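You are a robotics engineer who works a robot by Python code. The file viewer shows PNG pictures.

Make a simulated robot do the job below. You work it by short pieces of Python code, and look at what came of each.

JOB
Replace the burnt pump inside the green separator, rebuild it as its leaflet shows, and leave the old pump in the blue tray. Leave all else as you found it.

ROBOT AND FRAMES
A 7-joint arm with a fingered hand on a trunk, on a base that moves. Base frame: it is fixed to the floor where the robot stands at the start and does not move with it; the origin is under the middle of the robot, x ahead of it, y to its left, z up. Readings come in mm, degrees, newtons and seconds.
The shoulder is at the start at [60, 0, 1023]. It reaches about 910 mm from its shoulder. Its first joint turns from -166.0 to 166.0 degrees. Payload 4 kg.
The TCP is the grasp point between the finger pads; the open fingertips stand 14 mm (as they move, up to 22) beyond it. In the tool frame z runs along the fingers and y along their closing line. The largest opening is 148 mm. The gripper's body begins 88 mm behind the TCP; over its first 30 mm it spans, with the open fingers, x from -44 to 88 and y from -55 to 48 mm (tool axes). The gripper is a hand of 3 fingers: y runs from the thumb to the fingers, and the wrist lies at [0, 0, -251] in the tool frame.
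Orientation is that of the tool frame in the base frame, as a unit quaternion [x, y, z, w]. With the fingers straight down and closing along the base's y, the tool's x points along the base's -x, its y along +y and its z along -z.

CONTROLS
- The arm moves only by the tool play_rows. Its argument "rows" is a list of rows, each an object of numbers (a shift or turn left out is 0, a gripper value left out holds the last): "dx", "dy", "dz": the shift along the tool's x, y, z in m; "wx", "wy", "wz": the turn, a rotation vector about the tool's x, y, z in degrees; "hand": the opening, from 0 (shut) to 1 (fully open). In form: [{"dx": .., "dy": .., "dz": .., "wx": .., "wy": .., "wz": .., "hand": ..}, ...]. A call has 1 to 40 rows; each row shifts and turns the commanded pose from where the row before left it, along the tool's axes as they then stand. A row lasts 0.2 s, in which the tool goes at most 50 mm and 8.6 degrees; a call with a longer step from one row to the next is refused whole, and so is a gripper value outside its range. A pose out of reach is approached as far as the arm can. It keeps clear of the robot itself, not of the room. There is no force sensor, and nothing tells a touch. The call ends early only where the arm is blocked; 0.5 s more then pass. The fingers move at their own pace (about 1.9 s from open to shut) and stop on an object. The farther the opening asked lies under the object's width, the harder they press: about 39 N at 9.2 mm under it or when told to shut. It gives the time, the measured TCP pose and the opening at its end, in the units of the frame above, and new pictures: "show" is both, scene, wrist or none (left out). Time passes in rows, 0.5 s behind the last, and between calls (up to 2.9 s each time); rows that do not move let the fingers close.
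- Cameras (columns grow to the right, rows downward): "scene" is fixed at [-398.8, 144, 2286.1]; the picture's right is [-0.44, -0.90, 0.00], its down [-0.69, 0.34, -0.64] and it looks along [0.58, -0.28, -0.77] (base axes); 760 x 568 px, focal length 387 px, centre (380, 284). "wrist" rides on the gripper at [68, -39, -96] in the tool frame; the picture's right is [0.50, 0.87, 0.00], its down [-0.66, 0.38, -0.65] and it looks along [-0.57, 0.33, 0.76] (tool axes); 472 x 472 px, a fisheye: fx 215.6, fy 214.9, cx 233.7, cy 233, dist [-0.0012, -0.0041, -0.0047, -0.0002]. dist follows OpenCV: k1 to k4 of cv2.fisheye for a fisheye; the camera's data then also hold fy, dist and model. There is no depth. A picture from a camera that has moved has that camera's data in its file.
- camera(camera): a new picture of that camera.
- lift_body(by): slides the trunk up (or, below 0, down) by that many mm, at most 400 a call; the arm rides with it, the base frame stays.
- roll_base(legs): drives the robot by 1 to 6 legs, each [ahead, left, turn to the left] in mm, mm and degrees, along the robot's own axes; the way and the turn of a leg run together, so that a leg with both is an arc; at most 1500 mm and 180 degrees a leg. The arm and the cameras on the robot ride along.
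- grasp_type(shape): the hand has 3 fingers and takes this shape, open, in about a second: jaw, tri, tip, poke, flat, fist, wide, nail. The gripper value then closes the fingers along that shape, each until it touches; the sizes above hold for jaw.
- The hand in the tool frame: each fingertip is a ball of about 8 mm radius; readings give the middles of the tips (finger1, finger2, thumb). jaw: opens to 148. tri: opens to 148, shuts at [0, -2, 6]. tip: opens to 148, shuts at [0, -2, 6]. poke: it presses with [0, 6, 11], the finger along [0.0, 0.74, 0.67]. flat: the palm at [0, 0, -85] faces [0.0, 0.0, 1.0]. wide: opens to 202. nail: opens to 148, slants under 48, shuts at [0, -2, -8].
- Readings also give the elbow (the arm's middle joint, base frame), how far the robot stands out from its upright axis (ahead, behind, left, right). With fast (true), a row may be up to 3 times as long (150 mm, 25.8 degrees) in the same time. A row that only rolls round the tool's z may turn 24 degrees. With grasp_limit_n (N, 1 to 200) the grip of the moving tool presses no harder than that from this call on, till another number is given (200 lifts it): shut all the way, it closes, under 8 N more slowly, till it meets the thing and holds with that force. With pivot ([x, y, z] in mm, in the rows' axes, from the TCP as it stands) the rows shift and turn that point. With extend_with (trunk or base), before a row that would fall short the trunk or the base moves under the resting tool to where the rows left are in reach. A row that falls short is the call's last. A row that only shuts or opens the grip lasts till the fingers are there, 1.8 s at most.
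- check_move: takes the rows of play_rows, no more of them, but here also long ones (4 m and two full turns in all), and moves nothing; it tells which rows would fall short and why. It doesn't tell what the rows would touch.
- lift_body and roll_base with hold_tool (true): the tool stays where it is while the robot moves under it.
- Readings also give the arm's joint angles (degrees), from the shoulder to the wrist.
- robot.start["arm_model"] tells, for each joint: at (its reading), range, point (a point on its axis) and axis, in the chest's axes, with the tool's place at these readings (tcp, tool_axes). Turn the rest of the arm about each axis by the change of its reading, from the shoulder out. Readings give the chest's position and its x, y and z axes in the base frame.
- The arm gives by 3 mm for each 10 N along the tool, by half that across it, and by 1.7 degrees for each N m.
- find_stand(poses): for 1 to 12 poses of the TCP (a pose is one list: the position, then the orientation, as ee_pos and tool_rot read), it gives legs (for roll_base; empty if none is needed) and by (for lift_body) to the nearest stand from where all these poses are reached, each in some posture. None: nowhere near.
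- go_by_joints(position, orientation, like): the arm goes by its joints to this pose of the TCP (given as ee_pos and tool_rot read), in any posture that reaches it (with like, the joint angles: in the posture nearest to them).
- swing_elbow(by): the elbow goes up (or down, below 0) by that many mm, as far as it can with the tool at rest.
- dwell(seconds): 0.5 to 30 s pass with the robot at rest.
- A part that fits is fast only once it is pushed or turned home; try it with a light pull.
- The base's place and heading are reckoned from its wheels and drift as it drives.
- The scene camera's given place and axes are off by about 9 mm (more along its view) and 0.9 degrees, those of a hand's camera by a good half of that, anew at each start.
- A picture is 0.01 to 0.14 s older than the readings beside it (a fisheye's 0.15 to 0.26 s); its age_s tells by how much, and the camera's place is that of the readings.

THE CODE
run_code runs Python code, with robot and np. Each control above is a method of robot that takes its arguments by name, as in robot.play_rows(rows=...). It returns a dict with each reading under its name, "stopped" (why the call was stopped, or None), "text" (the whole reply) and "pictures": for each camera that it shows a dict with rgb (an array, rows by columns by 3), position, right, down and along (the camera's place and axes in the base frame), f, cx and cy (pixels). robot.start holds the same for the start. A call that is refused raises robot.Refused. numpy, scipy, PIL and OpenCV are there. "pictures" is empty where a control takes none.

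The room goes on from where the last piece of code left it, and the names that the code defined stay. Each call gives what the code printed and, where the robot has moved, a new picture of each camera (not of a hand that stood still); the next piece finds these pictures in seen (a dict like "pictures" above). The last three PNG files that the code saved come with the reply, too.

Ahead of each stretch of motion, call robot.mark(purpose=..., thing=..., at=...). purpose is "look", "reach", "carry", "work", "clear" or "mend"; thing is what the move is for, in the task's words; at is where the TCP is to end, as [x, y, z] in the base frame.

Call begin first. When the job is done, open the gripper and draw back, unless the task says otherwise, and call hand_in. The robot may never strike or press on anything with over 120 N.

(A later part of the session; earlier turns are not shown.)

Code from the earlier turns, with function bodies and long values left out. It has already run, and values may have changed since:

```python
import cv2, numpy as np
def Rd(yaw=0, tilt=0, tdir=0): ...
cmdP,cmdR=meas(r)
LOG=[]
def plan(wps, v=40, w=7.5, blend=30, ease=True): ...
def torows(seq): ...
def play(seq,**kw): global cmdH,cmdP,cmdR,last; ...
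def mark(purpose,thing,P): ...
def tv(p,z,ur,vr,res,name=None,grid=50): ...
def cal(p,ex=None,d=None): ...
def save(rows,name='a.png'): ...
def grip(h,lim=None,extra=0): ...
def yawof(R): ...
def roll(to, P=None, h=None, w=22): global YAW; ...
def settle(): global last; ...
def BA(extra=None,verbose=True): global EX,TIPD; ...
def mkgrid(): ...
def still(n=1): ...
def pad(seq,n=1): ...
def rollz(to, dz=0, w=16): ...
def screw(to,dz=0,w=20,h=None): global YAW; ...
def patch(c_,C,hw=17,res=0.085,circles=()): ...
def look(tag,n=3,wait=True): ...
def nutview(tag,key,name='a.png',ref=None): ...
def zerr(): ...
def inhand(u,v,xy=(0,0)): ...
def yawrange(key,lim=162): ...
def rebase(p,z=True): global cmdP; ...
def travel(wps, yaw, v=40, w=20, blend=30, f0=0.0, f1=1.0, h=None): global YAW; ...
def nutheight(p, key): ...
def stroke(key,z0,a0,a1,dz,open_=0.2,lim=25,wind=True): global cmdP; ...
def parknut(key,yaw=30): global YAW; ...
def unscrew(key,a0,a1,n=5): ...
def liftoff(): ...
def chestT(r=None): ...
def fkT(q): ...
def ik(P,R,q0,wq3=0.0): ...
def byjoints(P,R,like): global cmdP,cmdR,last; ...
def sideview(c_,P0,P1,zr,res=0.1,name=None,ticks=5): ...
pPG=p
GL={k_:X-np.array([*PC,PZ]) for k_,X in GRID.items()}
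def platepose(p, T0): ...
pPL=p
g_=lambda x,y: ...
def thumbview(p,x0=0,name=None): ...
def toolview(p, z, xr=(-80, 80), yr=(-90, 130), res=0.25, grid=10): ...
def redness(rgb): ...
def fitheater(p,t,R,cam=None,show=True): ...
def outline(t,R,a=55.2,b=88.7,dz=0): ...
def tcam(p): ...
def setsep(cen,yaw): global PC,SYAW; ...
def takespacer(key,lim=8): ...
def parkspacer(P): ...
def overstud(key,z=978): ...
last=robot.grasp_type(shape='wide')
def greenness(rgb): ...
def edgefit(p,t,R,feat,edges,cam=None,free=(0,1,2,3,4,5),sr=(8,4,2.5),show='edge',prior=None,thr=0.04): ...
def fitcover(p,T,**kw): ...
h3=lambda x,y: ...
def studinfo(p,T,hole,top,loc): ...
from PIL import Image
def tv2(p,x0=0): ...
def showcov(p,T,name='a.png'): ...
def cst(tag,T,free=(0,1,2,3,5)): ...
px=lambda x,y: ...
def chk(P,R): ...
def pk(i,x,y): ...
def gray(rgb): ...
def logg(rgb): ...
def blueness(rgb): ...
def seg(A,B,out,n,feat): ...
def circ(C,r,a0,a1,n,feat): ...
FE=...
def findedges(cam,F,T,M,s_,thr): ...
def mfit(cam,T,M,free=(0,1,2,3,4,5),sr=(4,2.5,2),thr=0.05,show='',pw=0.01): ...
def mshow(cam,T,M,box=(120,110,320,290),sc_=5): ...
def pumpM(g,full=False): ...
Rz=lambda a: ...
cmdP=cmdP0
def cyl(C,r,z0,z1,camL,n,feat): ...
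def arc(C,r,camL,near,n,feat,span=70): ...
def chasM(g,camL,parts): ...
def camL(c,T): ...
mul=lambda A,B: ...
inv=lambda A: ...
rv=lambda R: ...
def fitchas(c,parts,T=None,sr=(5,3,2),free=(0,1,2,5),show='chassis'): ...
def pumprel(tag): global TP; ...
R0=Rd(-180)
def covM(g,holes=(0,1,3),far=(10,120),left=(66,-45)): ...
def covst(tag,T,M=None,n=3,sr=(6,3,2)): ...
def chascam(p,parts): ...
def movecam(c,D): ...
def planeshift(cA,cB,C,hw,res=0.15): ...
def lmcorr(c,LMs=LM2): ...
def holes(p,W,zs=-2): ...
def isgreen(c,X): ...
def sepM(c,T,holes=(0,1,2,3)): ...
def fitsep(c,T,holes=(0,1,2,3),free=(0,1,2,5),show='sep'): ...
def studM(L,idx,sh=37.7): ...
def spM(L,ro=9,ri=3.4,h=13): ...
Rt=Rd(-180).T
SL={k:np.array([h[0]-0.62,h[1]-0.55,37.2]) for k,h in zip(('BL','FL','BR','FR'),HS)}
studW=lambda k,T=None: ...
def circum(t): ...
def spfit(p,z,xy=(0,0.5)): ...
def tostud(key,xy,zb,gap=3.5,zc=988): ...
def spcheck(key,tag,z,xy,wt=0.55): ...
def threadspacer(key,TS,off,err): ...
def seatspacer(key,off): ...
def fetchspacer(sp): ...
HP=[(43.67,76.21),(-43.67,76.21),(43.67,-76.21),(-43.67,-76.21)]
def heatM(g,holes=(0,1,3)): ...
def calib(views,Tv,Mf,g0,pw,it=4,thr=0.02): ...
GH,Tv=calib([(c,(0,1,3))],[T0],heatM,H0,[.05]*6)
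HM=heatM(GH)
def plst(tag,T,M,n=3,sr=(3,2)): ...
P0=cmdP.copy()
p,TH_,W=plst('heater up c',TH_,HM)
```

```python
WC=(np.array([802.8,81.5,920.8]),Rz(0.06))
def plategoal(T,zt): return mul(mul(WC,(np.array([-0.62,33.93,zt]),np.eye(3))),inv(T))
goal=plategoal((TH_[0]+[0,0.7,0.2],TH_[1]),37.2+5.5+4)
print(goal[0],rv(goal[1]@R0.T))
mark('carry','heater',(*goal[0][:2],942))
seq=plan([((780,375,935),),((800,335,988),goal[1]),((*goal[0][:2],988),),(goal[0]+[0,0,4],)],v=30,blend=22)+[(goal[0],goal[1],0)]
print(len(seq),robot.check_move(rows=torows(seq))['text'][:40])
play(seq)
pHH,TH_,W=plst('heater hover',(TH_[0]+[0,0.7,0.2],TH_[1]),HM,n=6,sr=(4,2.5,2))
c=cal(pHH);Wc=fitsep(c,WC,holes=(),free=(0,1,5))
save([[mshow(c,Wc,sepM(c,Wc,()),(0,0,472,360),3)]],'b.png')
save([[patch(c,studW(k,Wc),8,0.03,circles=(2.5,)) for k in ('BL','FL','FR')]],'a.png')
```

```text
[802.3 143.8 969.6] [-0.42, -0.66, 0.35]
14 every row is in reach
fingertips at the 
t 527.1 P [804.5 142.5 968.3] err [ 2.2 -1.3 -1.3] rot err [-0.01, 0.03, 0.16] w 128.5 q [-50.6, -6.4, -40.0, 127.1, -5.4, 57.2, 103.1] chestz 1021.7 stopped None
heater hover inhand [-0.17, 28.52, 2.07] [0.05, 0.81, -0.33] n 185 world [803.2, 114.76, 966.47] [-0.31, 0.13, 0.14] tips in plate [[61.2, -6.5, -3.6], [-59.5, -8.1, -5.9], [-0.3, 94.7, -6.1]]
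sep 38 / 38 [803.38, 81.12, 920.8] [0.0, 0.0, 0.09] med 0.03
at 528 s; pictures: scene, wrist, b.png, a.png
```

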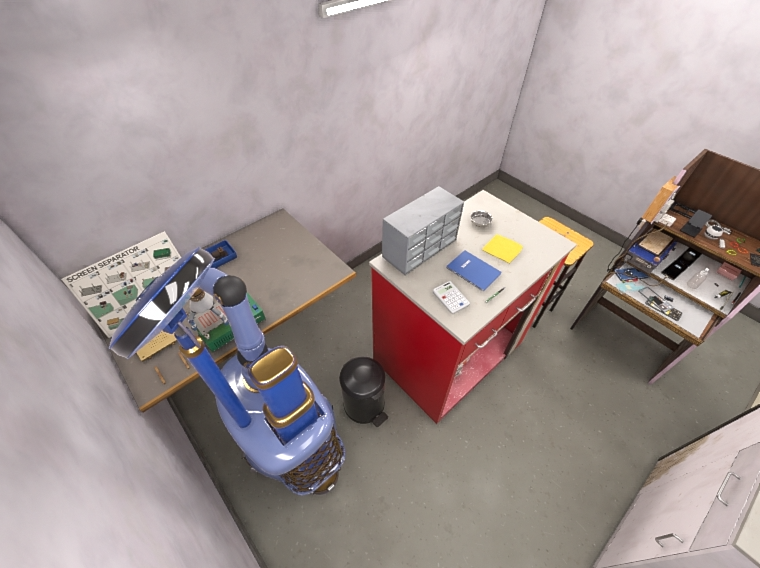

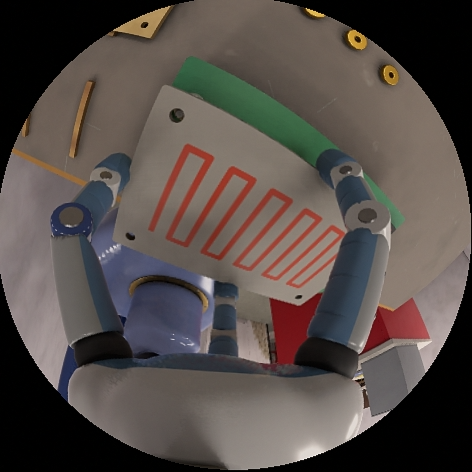

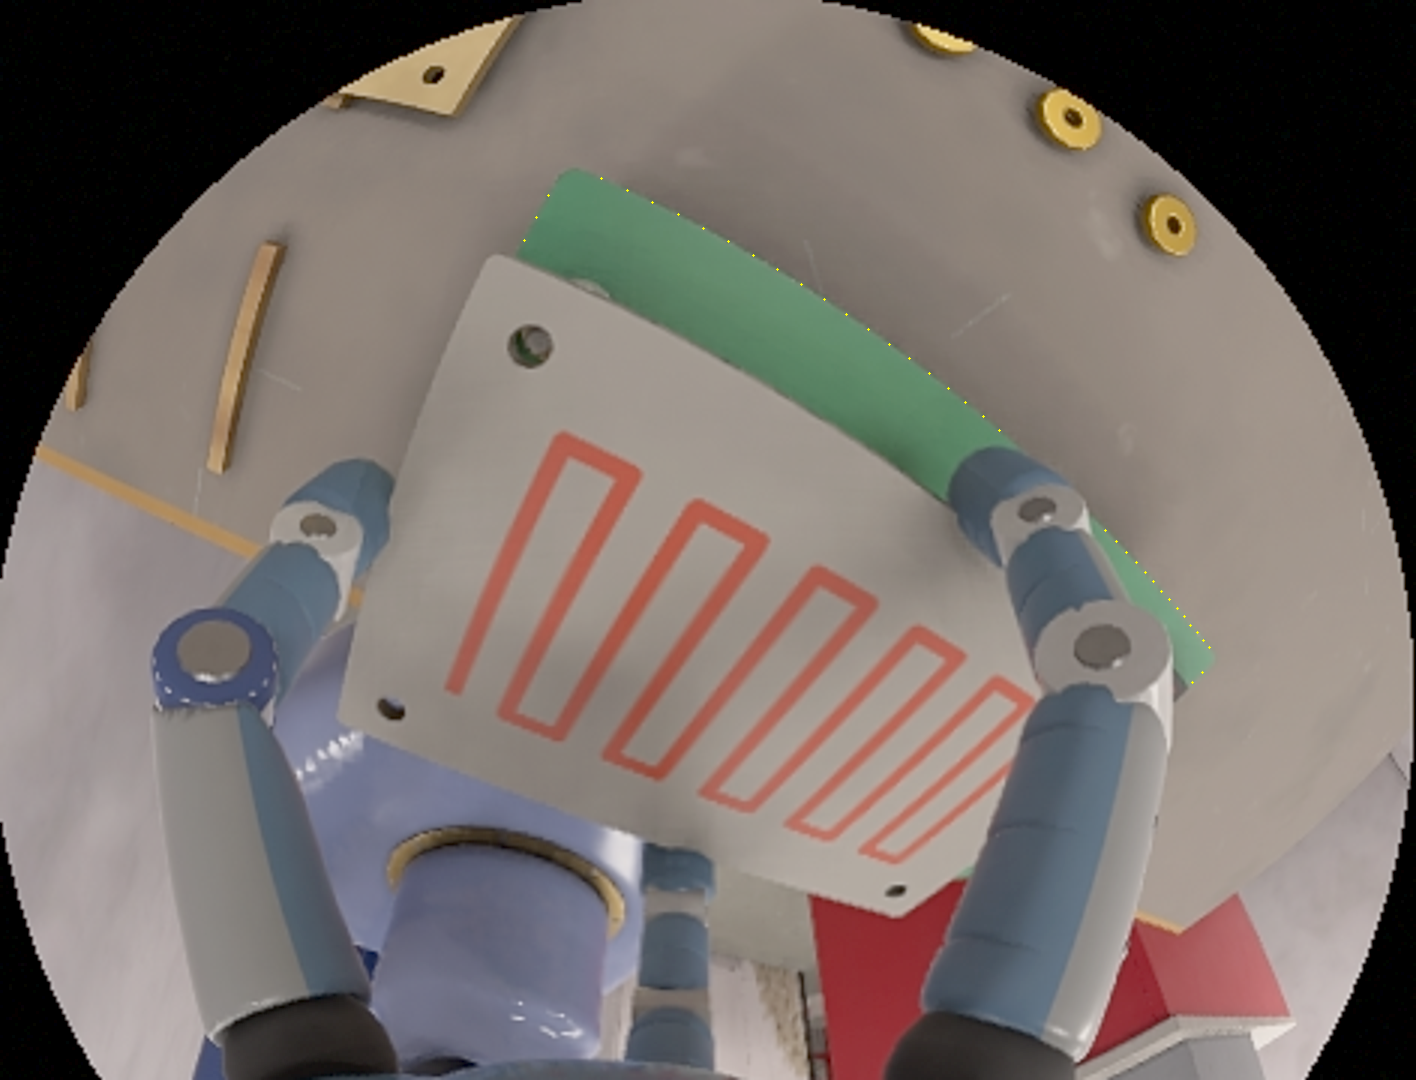

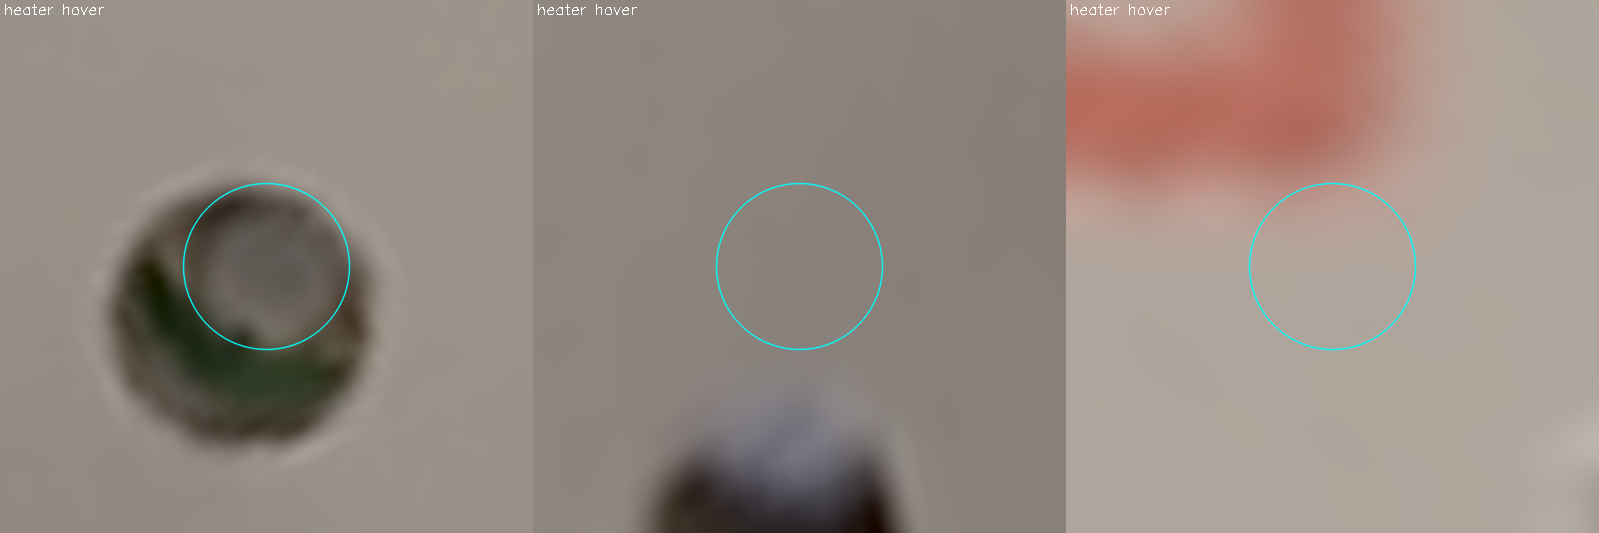

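```python
mark('work','heater',(*cmdP[:2],942))
P0=cmdP+[-0.25,0.2,0]
play([(P0+[0,0,z],cmdR,0) for z in (-1.2,-2.8,-4.5,-6.5,-9)])
p,TH_,W=plst('heater on studs',TH_,heatM(GH,()),n=3)
Image.fromarray(p['rgb']).resize((1180,1180),Image.BICUBIC).save('c.png')
```

```text
t 528.9 P [803.  143.7 959.8] err [ 1.  -0.4 -0.8] rot err [-0.04, -0.2, 0.16] w 128.7 q [-50.4, -5.6, -40.2, 128.1, -5.0, 55.6, 102.6] chestz 1021.7 stopped None
heater on studs inhand [-0.19, 28.75, 2.06] [-0.07, 0.82, -0.43] n 132 world [802.34, 115.1, 958.11] [-0.46, 0.13, 0.06] tips in plate [[61.4, -7.5, -3.9], [-59.5, -8.0, -5.9], [-0.4, 95.0, -5.9]]
at 529 s; pictures: scene, wrist, c.png
```

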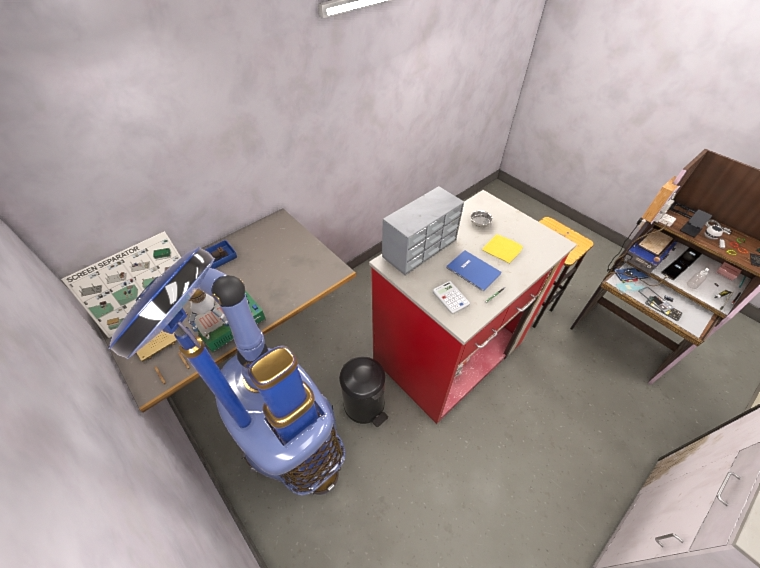

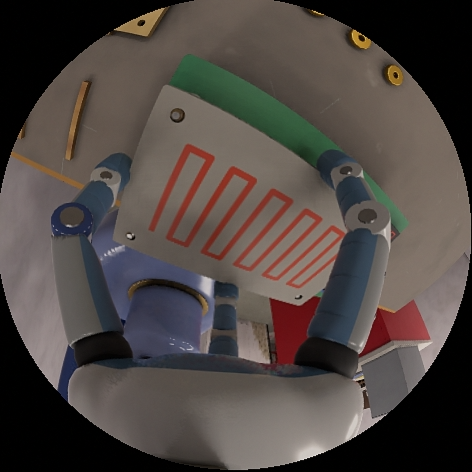

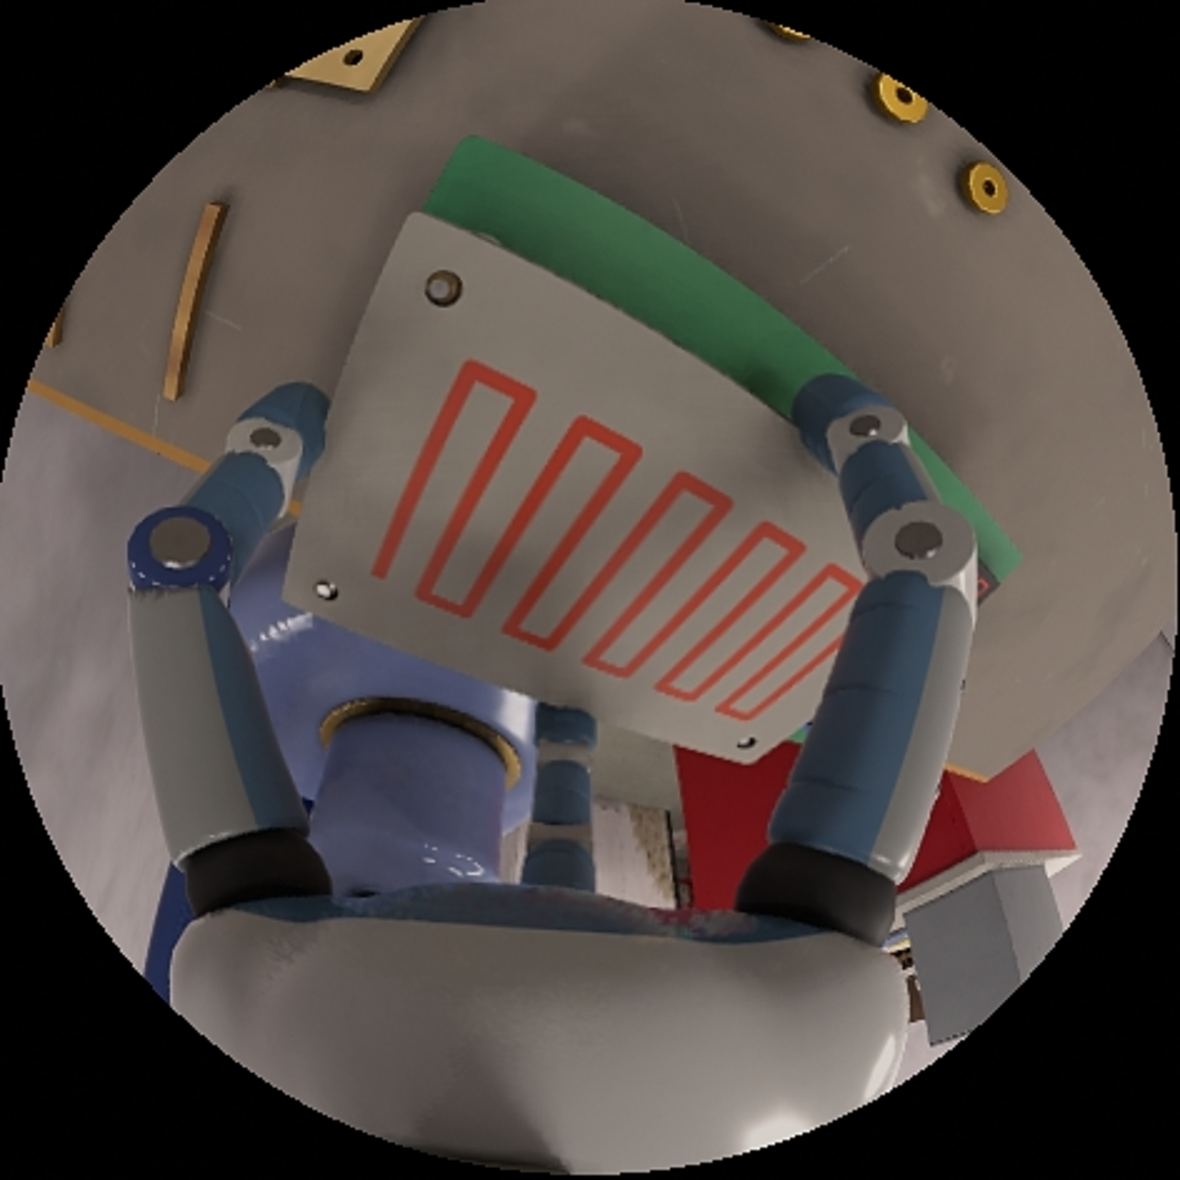

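```python
P0=cmdP.copy()
play([(P0+[0,0,z],cmdR,0) for z in (-4,-10,-15,-17.5,-18.8)])
mark('clear','heater',(*cmdP[:2],985))
grip(0.73)
pHZ,TH_,W=plst('heater seated',TH_,heatM(GH,()),n=3)
c=cal(pHZ);Wc=fitsep(c,WC,holes=(),free=(0,1,5))
q=LOG[54];mfit(cal(q),(np.array([802,126,940.]),np.eye(3)),heatM(GH,()),sr=(5,3,2),show='heater before',thr=0.02)
Image.fromarray(pHZ['rgb']).resize((1180,1180),Image.BICUBIC).save('c.png')
```

```text
t 530.7 P [803.  144.4 942.3] err [1.  0.4 0.5] rot err [0.08, -0.1, 0.16] w 128.8 q [-50.0, -3.3, -40.7, 129.9, -3.3, 51.8, 100.8] chestz 1021.7 stopped None
t 532.1 P [803.2 144.5 941.8] err [ 1.1  0.4 -0. ] rot err [-0.14, -0.07, 0.16] w 147.2 q [-50.0, -3.1, -40.6, 129.9, -3.3, 51.8, 100.9] chestz 1021.7 stopped None
tips [[71.1, 41.0, 5.9], [-69.9, 41.3, 6.0], [-0.5, -82.1, 6.2]] r [82.1 81.2 82.1] mid [0.2 0.1 6. ]
heater seated inhand [-0.32, 28.9, 1.51] [0.55, 0.54, -0.47] n 132 world [803.13, 115.83, 940.29] [0.01, -0.2, 0.06] tips in plate [[71.6, -11.5, -3.6], [-69.4, -13.0, -5.0], [-1.0, 110.9, -5.8]]
sep 42 / 42 [803.48, 82.21, 920.8] [0.0, 0.0, 0.15] med 0.04
heater before 132 / 132 [801.9, 125.06, 939.95] [0.15, -0.18, -0.45] med 0.07
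at 533 s; pictures: scene, wrist, c.png
```

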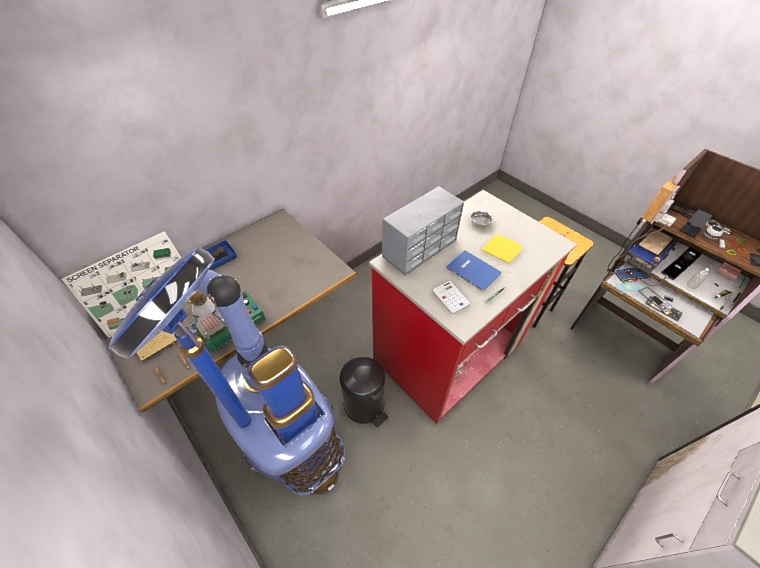

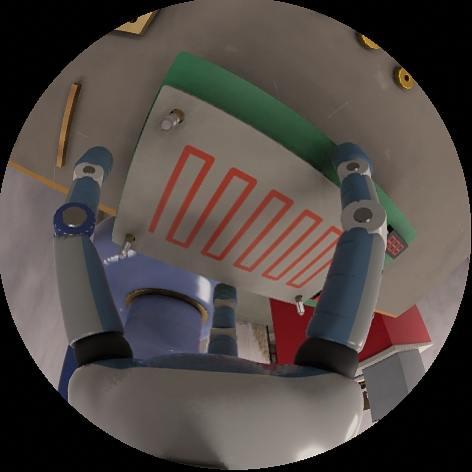

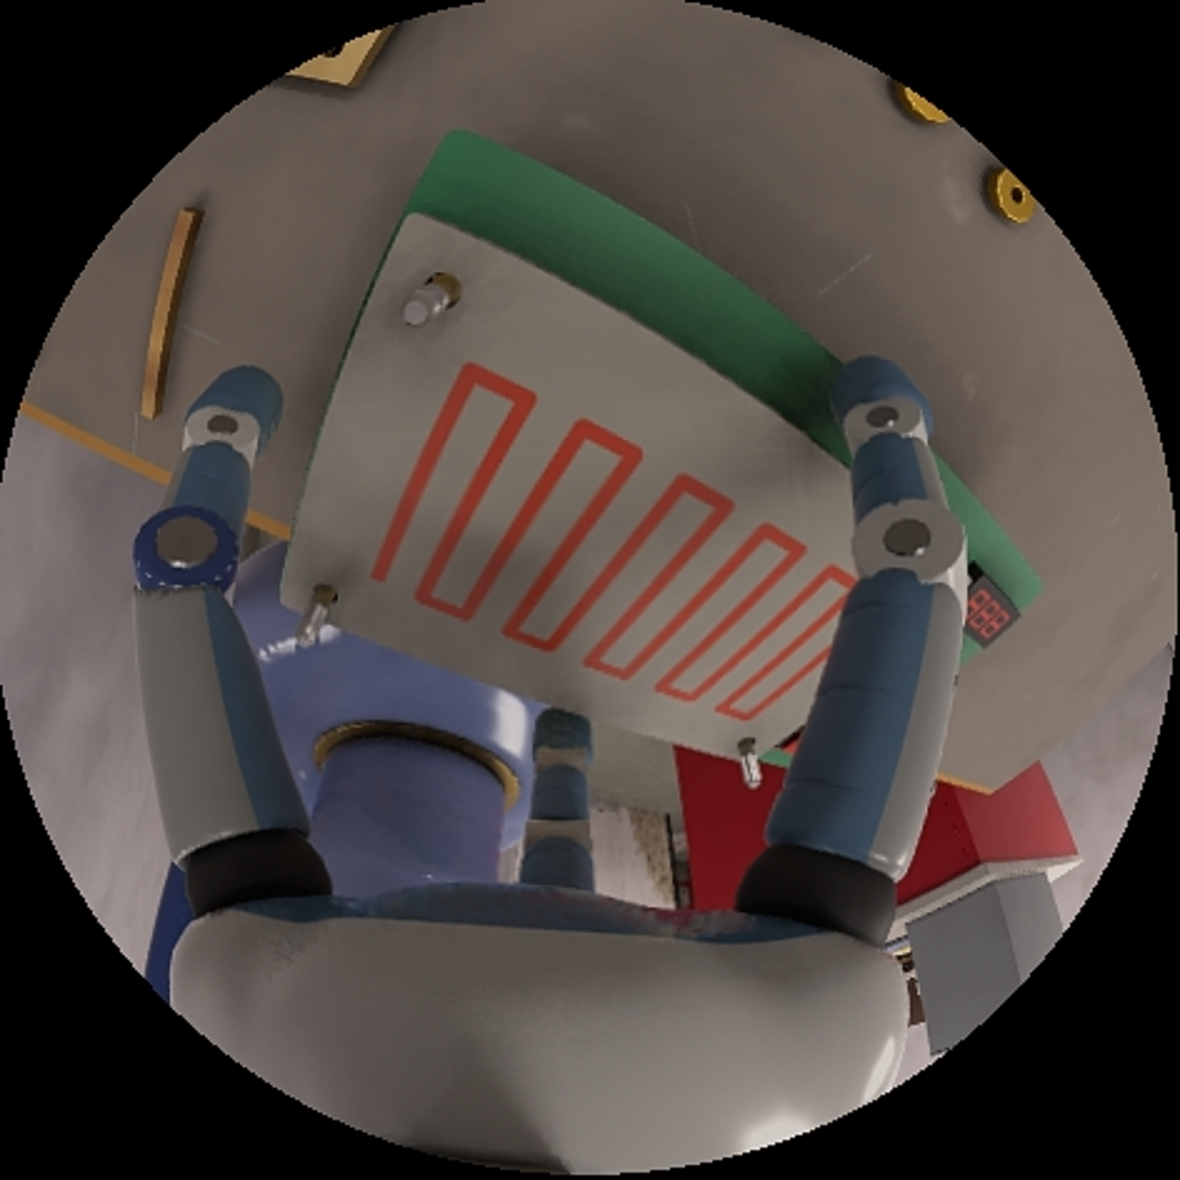

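```python
mark('reach','top plate',(935.6,378,867))
a_=cmdP.copy();R1=Rd(-179)
seq=plan([((*a_[:2],985),),((870,262,985),R1),((935.6,377.5,925),),((935.6,377.5,879),)],v=36,blend=14)+[(np.array([935.6,377.5,z]),R1,0.73) for z in (872.,868.5)]
print(robot.check_move(rows=torows(seq))['text'][:40])
play(seq)
pTS=look('top straddle',6);c=cal(pTS);print(c['P'],last['fingertips'])
a=tv(c,865.3,(870,1005),(255,465),0.15,'b.png',grid=10)
Image.fromarray(pTS['rgb']).resize((1180,1180),Image.BICUBIC).save('c.png')
print(len(GL), list(GL.items())[:3] if isinstance(GL,dict) else GL[:3])
```

```text
every row is in reach
fingertips at the 
t 535.7 P [936.5 377.5 866.9] err [ 0.9 -0.  -1.6] rot err [0.13, 0.1, -0.02] w 147.5 q [-53.5, 39.8, -31.1, 88.7, 23.1, 58.0, 104.8] chestz 1022.6 stopped None
[936.3 376.8 867.5] [[71.1, 41.0, 5.9], [-69.9, 41.3, 6.0], [-0.5, -82.1, 6.2]]
45 [((0, 0), array([-22.1, -35.5,   0. ])), ((0, 1), array([-22.1, -26.6,   0. ])), ((0, 2), array([-22. , -17.7,   0. ]))]
at 536 s; pictures: scene, wrist, b.png, c.png
```

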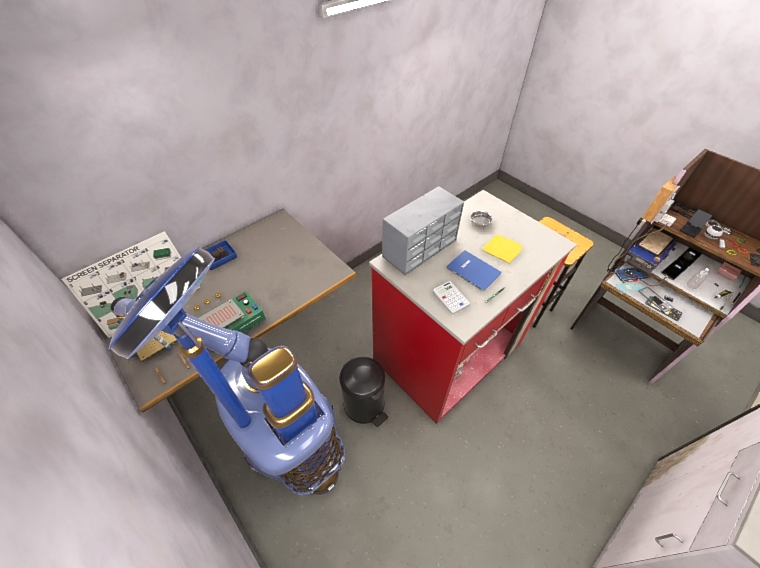

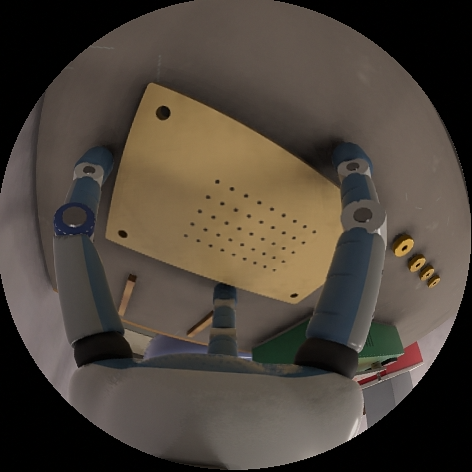

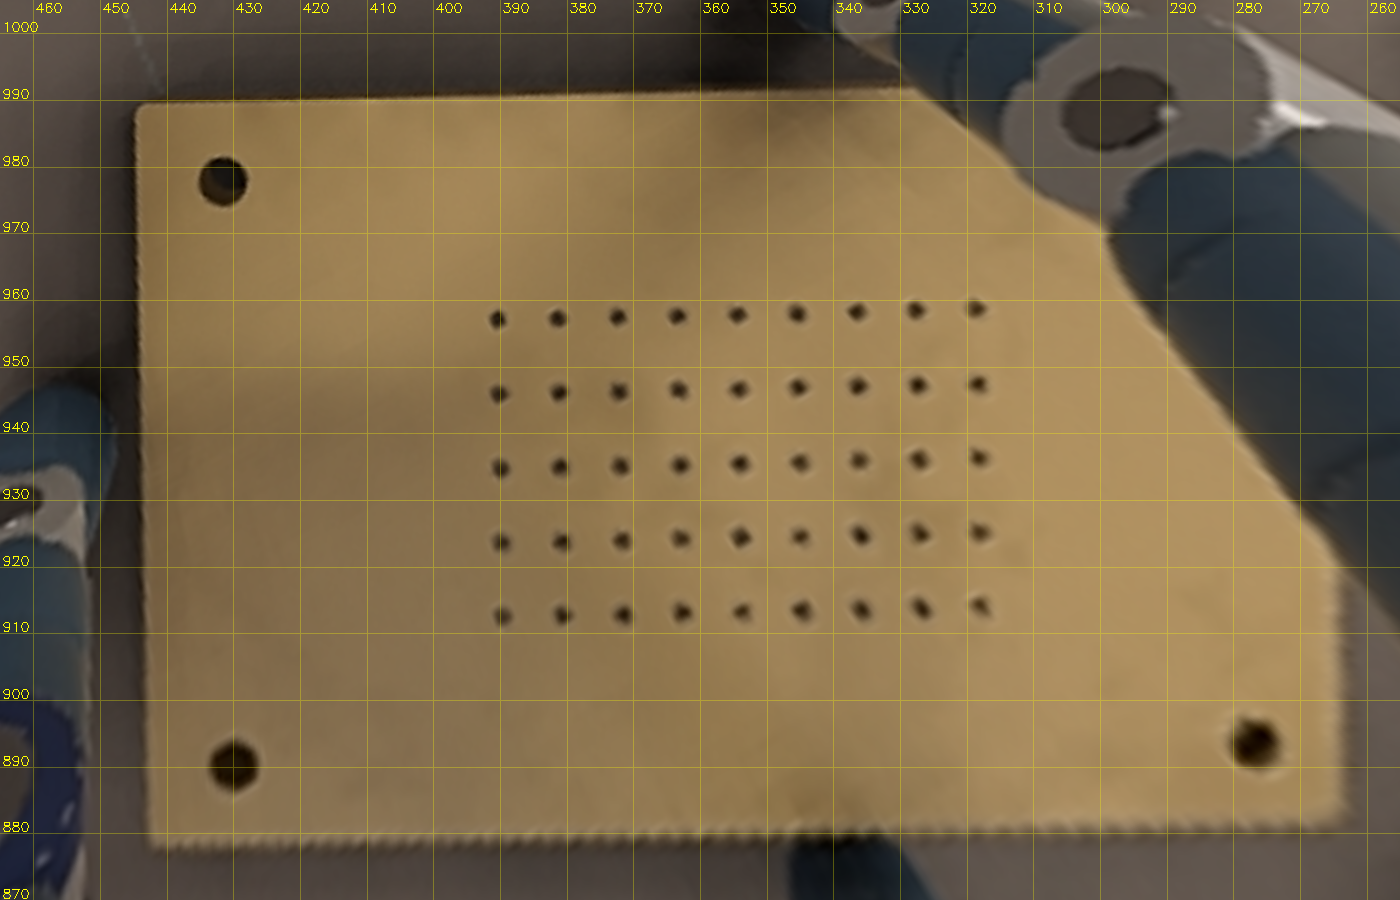

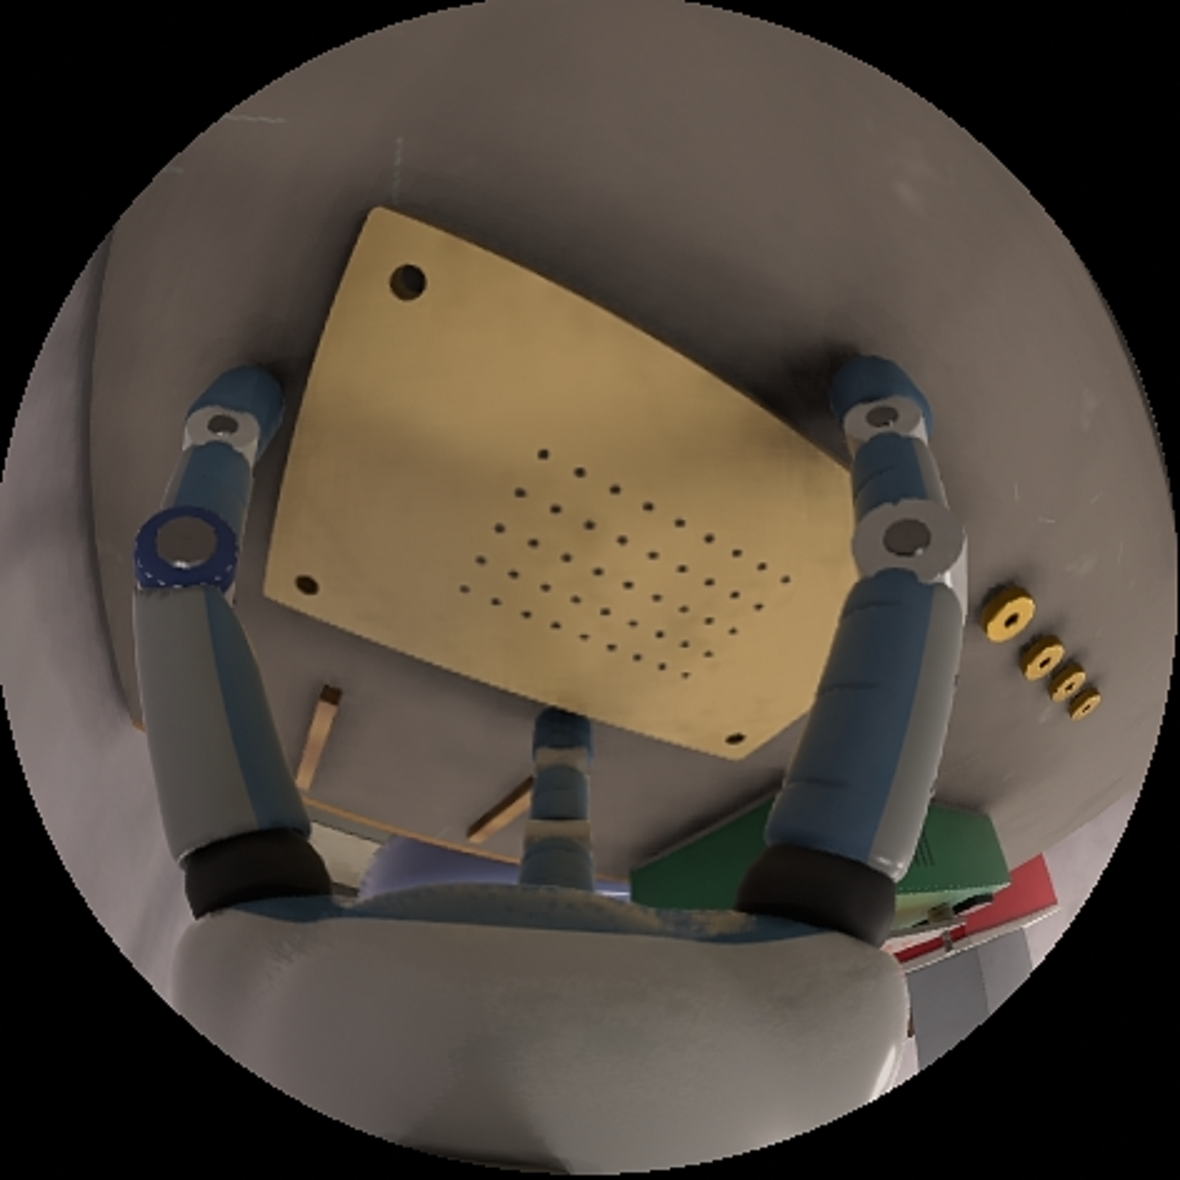

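```python
FE['rb']=lambda im:(im[...,0].astype(float)-im[...,2])/80
def topM(g,holes=(0,1,3)):
    px_,py_,ox,oy,dr,hr,hw,hn,hl=g;M=[]
    for i in range(-2,3):
        for j in range(-4,5):
            if (i+j)%2==0 and j>-4: M+=circ((ox+i*px_,oy+j*py_,0),dr,20,290,4,'ldark')
    for i in holes: M+=circ((*HP[i],0),hr,0,340,18,'ldark')
    M+=seg((hw,82,0),(hw,10,0),(1,0,0),14,'rb')+seg((-hn,82,0),(-hn,20,0),(-1,0,0),10,'rb')+seg((-hn,-40,0),(-hn,-82,0),(-1,0,0),6,'rb')+seg((50,hl,0),(20,hl,0),(0,1,0),8,'rb')
    return M
P0_=np.array([11.05,8.87,0,0,1.2,3.6,55.3,55.3,88.8])
c=cal(pTS);T0=mfit(c,(np.array([935.7,354.2,865.6]),Rz(1.2)),topM(P0_),free=(0,1,2,5),sr=(2.5,2),show='t',thr=0.02)
GT,Tv=calib([(c,(0,1,3))],[T0],topM,P0_,[.05]*9);TM=topM(GT)
TT=mul(inv((c['P'],c['R'])),Tv[0]);print(np.round(TT[0],2).tolist(),rv(Rd(-180)@TT[1]))
save([[mshow(c,Tv[0],TM,(90,60,370,330),4)]],'a.png')
for q in (pPG,pPL):
    T_=platepose(q,(np.array([0,24,5.]),Rt)); print(q['tips'].tolist())
```

```text
t 172 / 172 [936.27, 354.61, 866.24] [0.0, 0.0, 1.14] med 0.19
[11.13, 8.93, 0.07, -0.03, 1.1, 3.57, 55.82, 55.56, 89.14] 0.08015023051024082 [([935.85, 354.43, 865.87], [0.06, -0.17, 1.11])]
[-0.81, 22.41, 1.57] [-0.0, -0.19, 0.11]
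plate in tool 45 [0.12, 24.06, 5.14] [0.22, -0.34, 0.29] med 0.05
[[61.5, 33.9, 7.0], [-61.3, 32.9, 6.2], [-0.1, -70.5, 6.5]]
plate in tool 45 [0.71, 26.13, 5.97] [0.36, -0.33, -0.08] med 0.06
[[61.3, 35.5, 7.1], [-60.0, 33.9, 5.8], [0.7, -69.2, 7.9]]
at 536 s; pictures: a.png
```

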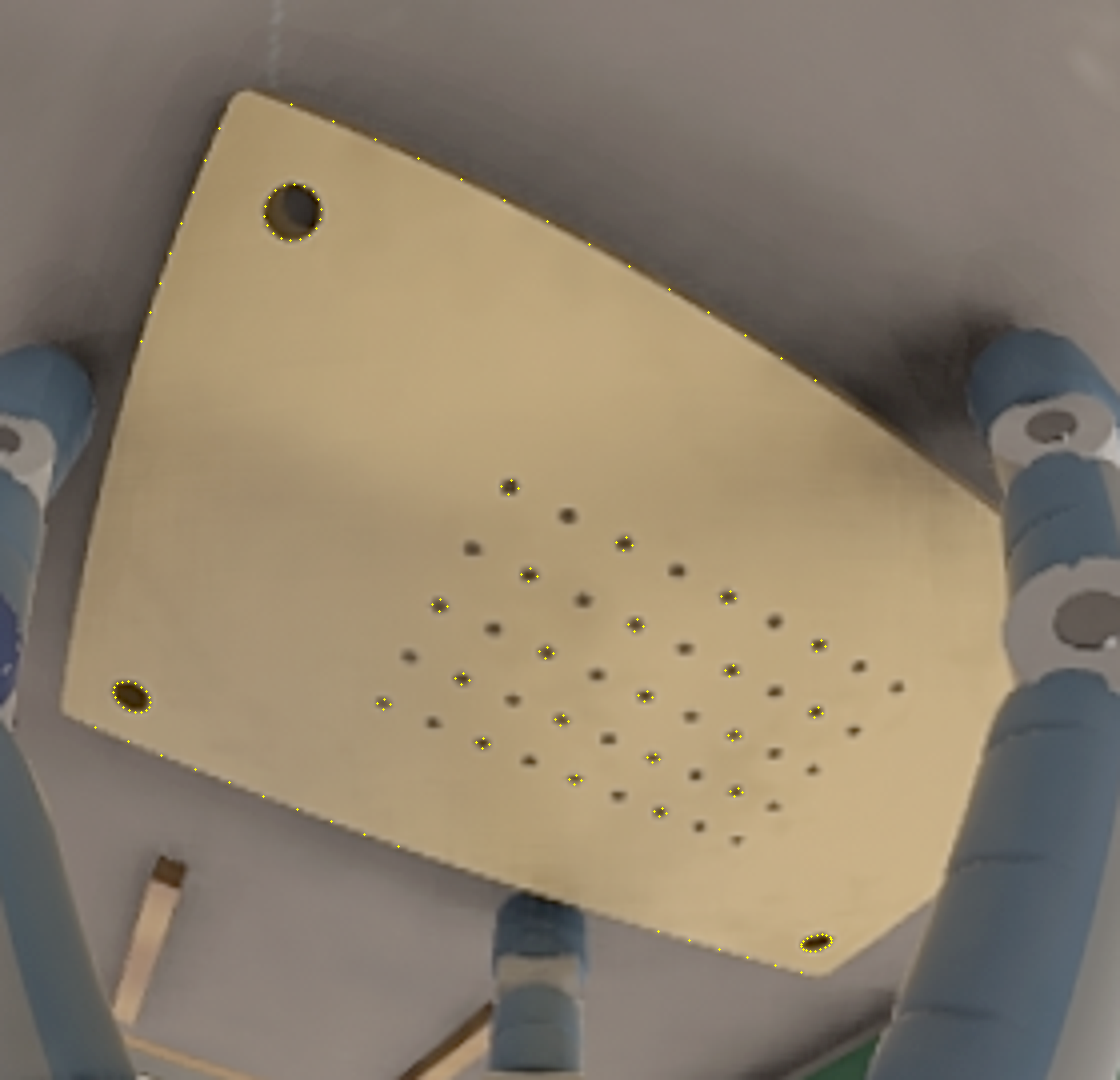

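```python
play([(cmdP+[-0.5,0.3,-1.0],cmdR,0.68)],grasp_limit_n=10)
grip(0,10)
p,TT,W=plst('top grip2',(TT[0]+[0.5,1,-1.2],TT[1]),TM)
```

```text
t 536.9 P [933.9 377.1 866.7] err [-1.2 -0.7 -0.8] rot err [0.11, -0.01, -0.02] w 141.0 q [-53.6, 39.7, -31.1, 89.1, 23.1, 57.7, 104.8] chestz 1022.6 stopped None
t 538.3 P [934.2 379.4 867.4] err [-0.9  1.6 -0.1] rot err [0.13, 0.1, -0.02] w 131.2 q [-53.6, 39.8, -31.1, 88.9, 23.1, 57.8, 104.8] chestz 1022.7 stopped None
tips [[61.9, 34.2, 6.9], [-61.8, 34.7, 8.8], [-0.2, -71.8, 6.8]] r [70.7 70.9 71.8] mid [-0.  -1.   7.5]
top grip2 inhand [0.17, 24.08, 0.22] [0.03, -0.22, 0.04] n 172 world [935.28, 354.5, 866.84] [0.11, -0.08, 1.09] tips in plate [[61.7, -10.2, -6.9], [-62.0, -10.6, -8.3], [-0.3, 95.9, -6.6]]
at 539 s; pictures: scene, wrist
```

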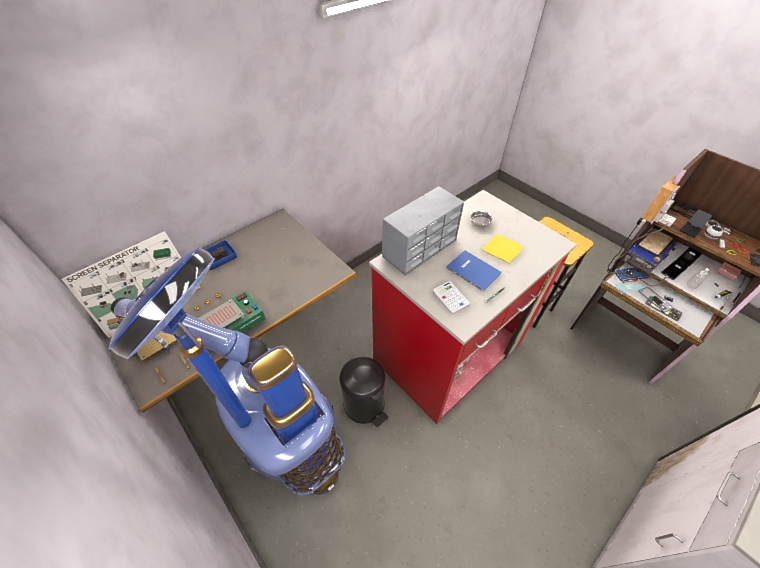

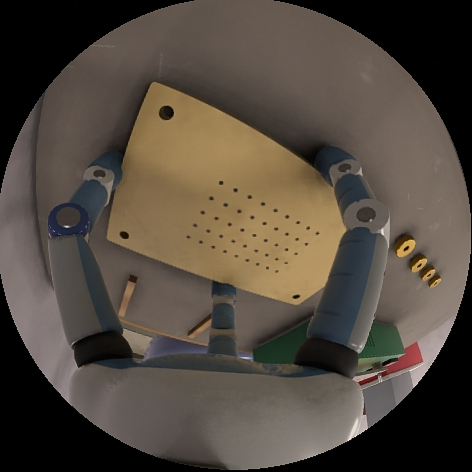

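```python
mark('carry','top plate',(935,378,878))
P0=cmdP.copy()
play([(P0+[0,0,z],cmdR,0) for z in (0,0,1,3,6.5,11)],grasp_limit_n=22)
p,TT,W=plst('top up',(TT[0]+[0,2,0.5],TT[1]),TM,sr=(4,2.5,2))
p,TT,W=plst('top up b',TT,TM)
```

```text
t 540.7 P [935.6 377.9 878.6] err [0.5 0.1 0.1] rot err [0.0, 0.0, -0.02] w 125.0 q [-54.0, 38.8, -31.6, 88.5, 22.3, 59.1, 105.4] chestz 1022.6 stopped None
top up inhand [0.65, 24.63, 0.74] [-0.22, -0.14, 0.46] n 113 world [936.55, 353.28, 876.52] [-0.34, -0.12, 1.47] tips in plate [[61.8, -12.0, -6.6], [-61.5, -8.3, -7.5], [-0.2, 86.8, -6.9]]
top up b inhand [0.59, 24.83, 0.63] [-0.1, -0.22, 0.28] n 109 world [936.45, 353.1, 876.63] [-0.21, -0.2, 1.28] tips in plate [[60.4, -10.5, -6.4], [-61.5, -8.4, -7.6], [-0.4, 86.9, -7.2]]
at 542 s; pictures: scene, wrist
```

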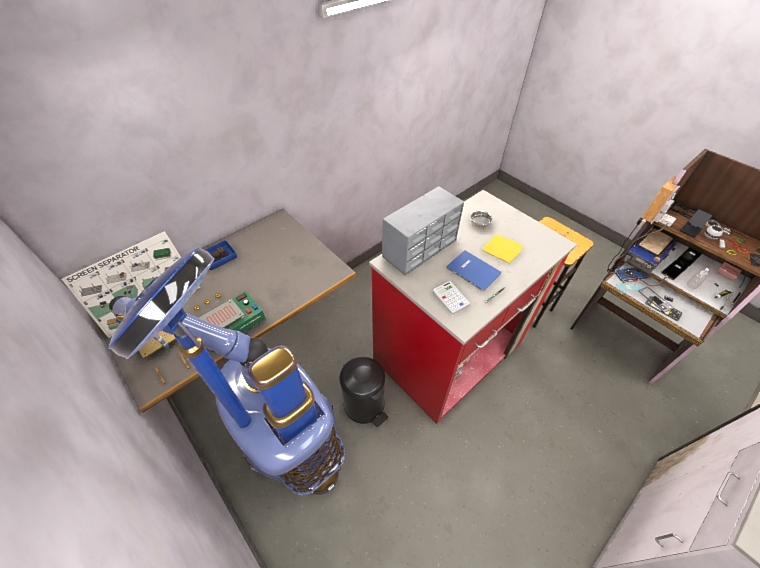

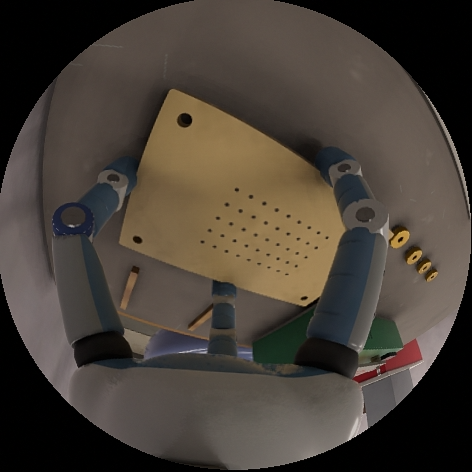

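```python
for q in LOG[-2:]:
    T_=mfit(tcam(q),(TT[0]+[0,8.9,0],TT[1]),TM,thr=0.02,sr=(3,2,2));print(q['tag'],np.round(T_[0],2).tolist(),rv(Rd(-180)@T_[1]),int(mfit.last[2].sum()),np.round((q['tips']-T_[0])@T_[1],1).tolist())
TT=T_
save([[mshow(tcam(q),TT,TM,(90,60,370,330),4)]],'a.png')
```

```text
top up [0.73, 33.56, 0.66] [-0.12, -0.17, 0.4] 172 [[61.8, -3.1, -6.6], [-61.5, 0.5, -7.6], [-0.3, 95.7, -7.1]]
top up b [0.65, 33.75, 0.63] [-0.1, -0.21, 0.3] 172 [[60.4, -1.6, -6.4], [-61.5, 0.6, -7.6], [-0.4, 95.9, -7.2]]
at 542 s; pictures: a.png
```

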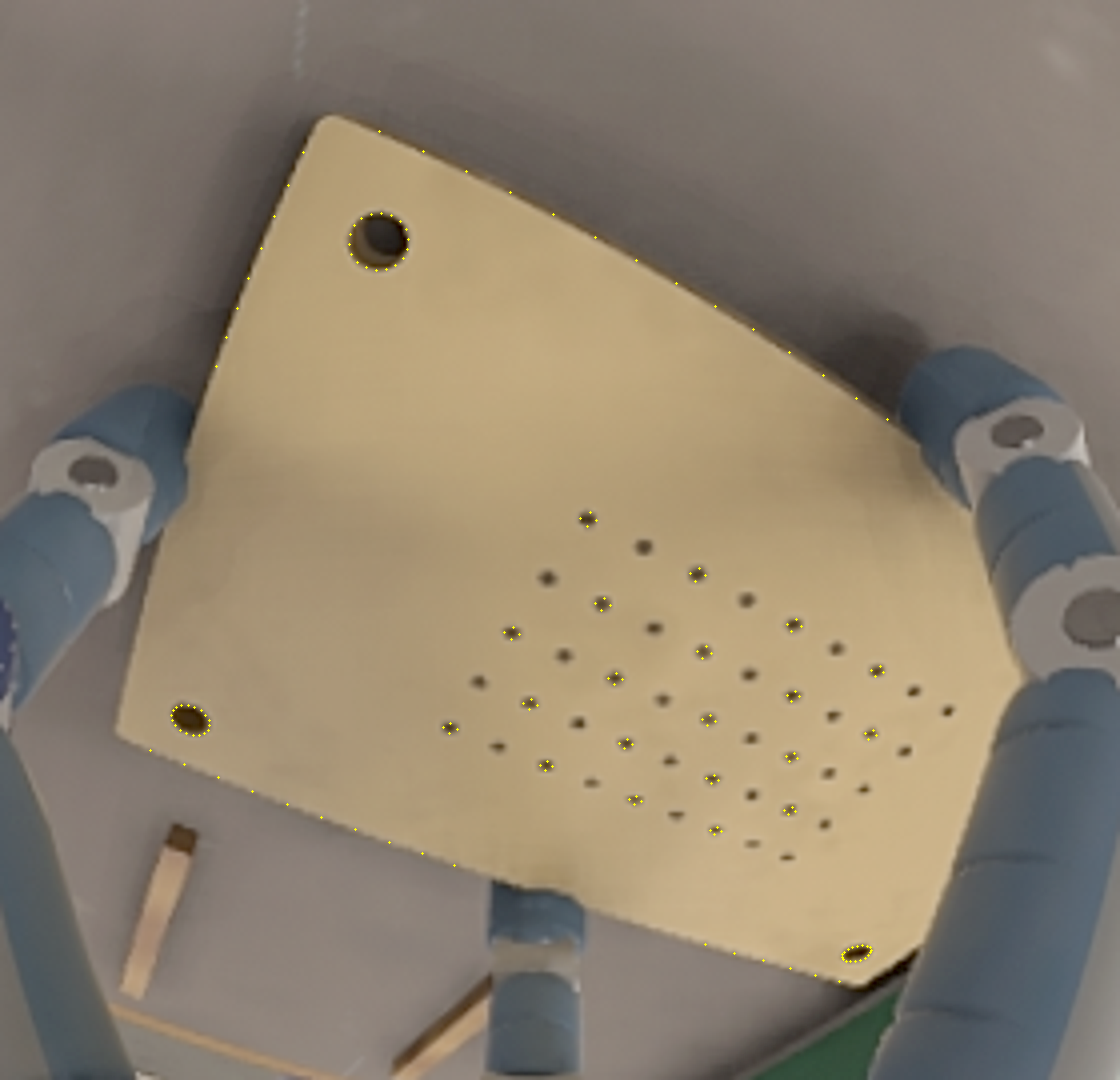

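```python
WC=(np.array([803.2,81.6,920.8]),Rz(0.1))
goal=plategoal((TT[0]+[0,0.8,0.1],TT[1]),37.2+8+4)
print(goal[0],rv(goal[1]@R0.T))
mark('carry','top plate',(*goal[0][:2],949))
seq=plan([((925,372,940),),((872,335,990),goal[1]),((*goal[0][:2],990),),(goal[0]+[0,0,4],)],v=28,blend=22)+[(goal[0],goal[1],0)]
print(len(seq),robot.check_move(rows=torows(seq))['text'][:40])
play(seq)
pTH,TT,W=plst('top hover',(TT[0]+[0,0.8,0.1],TT[1]),TM,n=6,sr=(3,2.5,2))
c=cal(pTH);Wc=fitsep(c,WC,holes=(),free=(0,1,5))
def plateoff(W,Wc,th):
    rel=mul(inv(Wc),W);H=np.array([rel[0]+rel[1]@np.array([*h,-th])-SL[k] for h,k in zip(HP,('BL','FL','BR','FR'))]);print('holes',np.round(H,2).tolist());return H,rel
H,rel=plateoff(W,Wc,8)
im=mshow(c,Wc,sepM(c,Wc,()),(0,0,472,360),3);im2=mshow(c,W,TM,(0,0,472,360),3)
save([[np.where((im2==[255,255,0]).all(2)[...,None],im2,im)]],'b.png')
save([[patch(c,studW('BL',Wc),8,0.03,circles=(2.5,))]],'a.png')
```

```text
[802.  150.1 970.8] [0.1, 0.21, -0.2]
15 every row is in reach
fingertips at the 
t 545.1 P [801.6 150.9 968.5] err [-0.4  0.8 -2.3] rot err [-0.3, 0.05, 0.48] w 126.0 q [-55.0, -5.6, -43.6, 126.2, -4.6, 58.2, 103.7] chestz 1022.6 stopped None
top hover inhand [0.17, 35.13, 0.91] [0.15, -0.2, 0.05] n 167 world [802.48, 116.07, 967.29] [-0.01, 0.01, 0.3] tips in plate [[60.7, -0.5, -6.3], [-59.8, 0.1, -7.0], [-0.0, 95.8, -6.9]]
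sep 39 / 39 [802.63, 82.3, 920.8] [0.0, 0.0, 0.21] med 0.03
holes [[0.46, -0.1, 1.27], [0.46, -0.24, 1.28], [0.71, -0.1, 1.3], [0.71, -0.24, 1.31]]
at 546 s; pictures: scene, wrist, b.png, a.png
```

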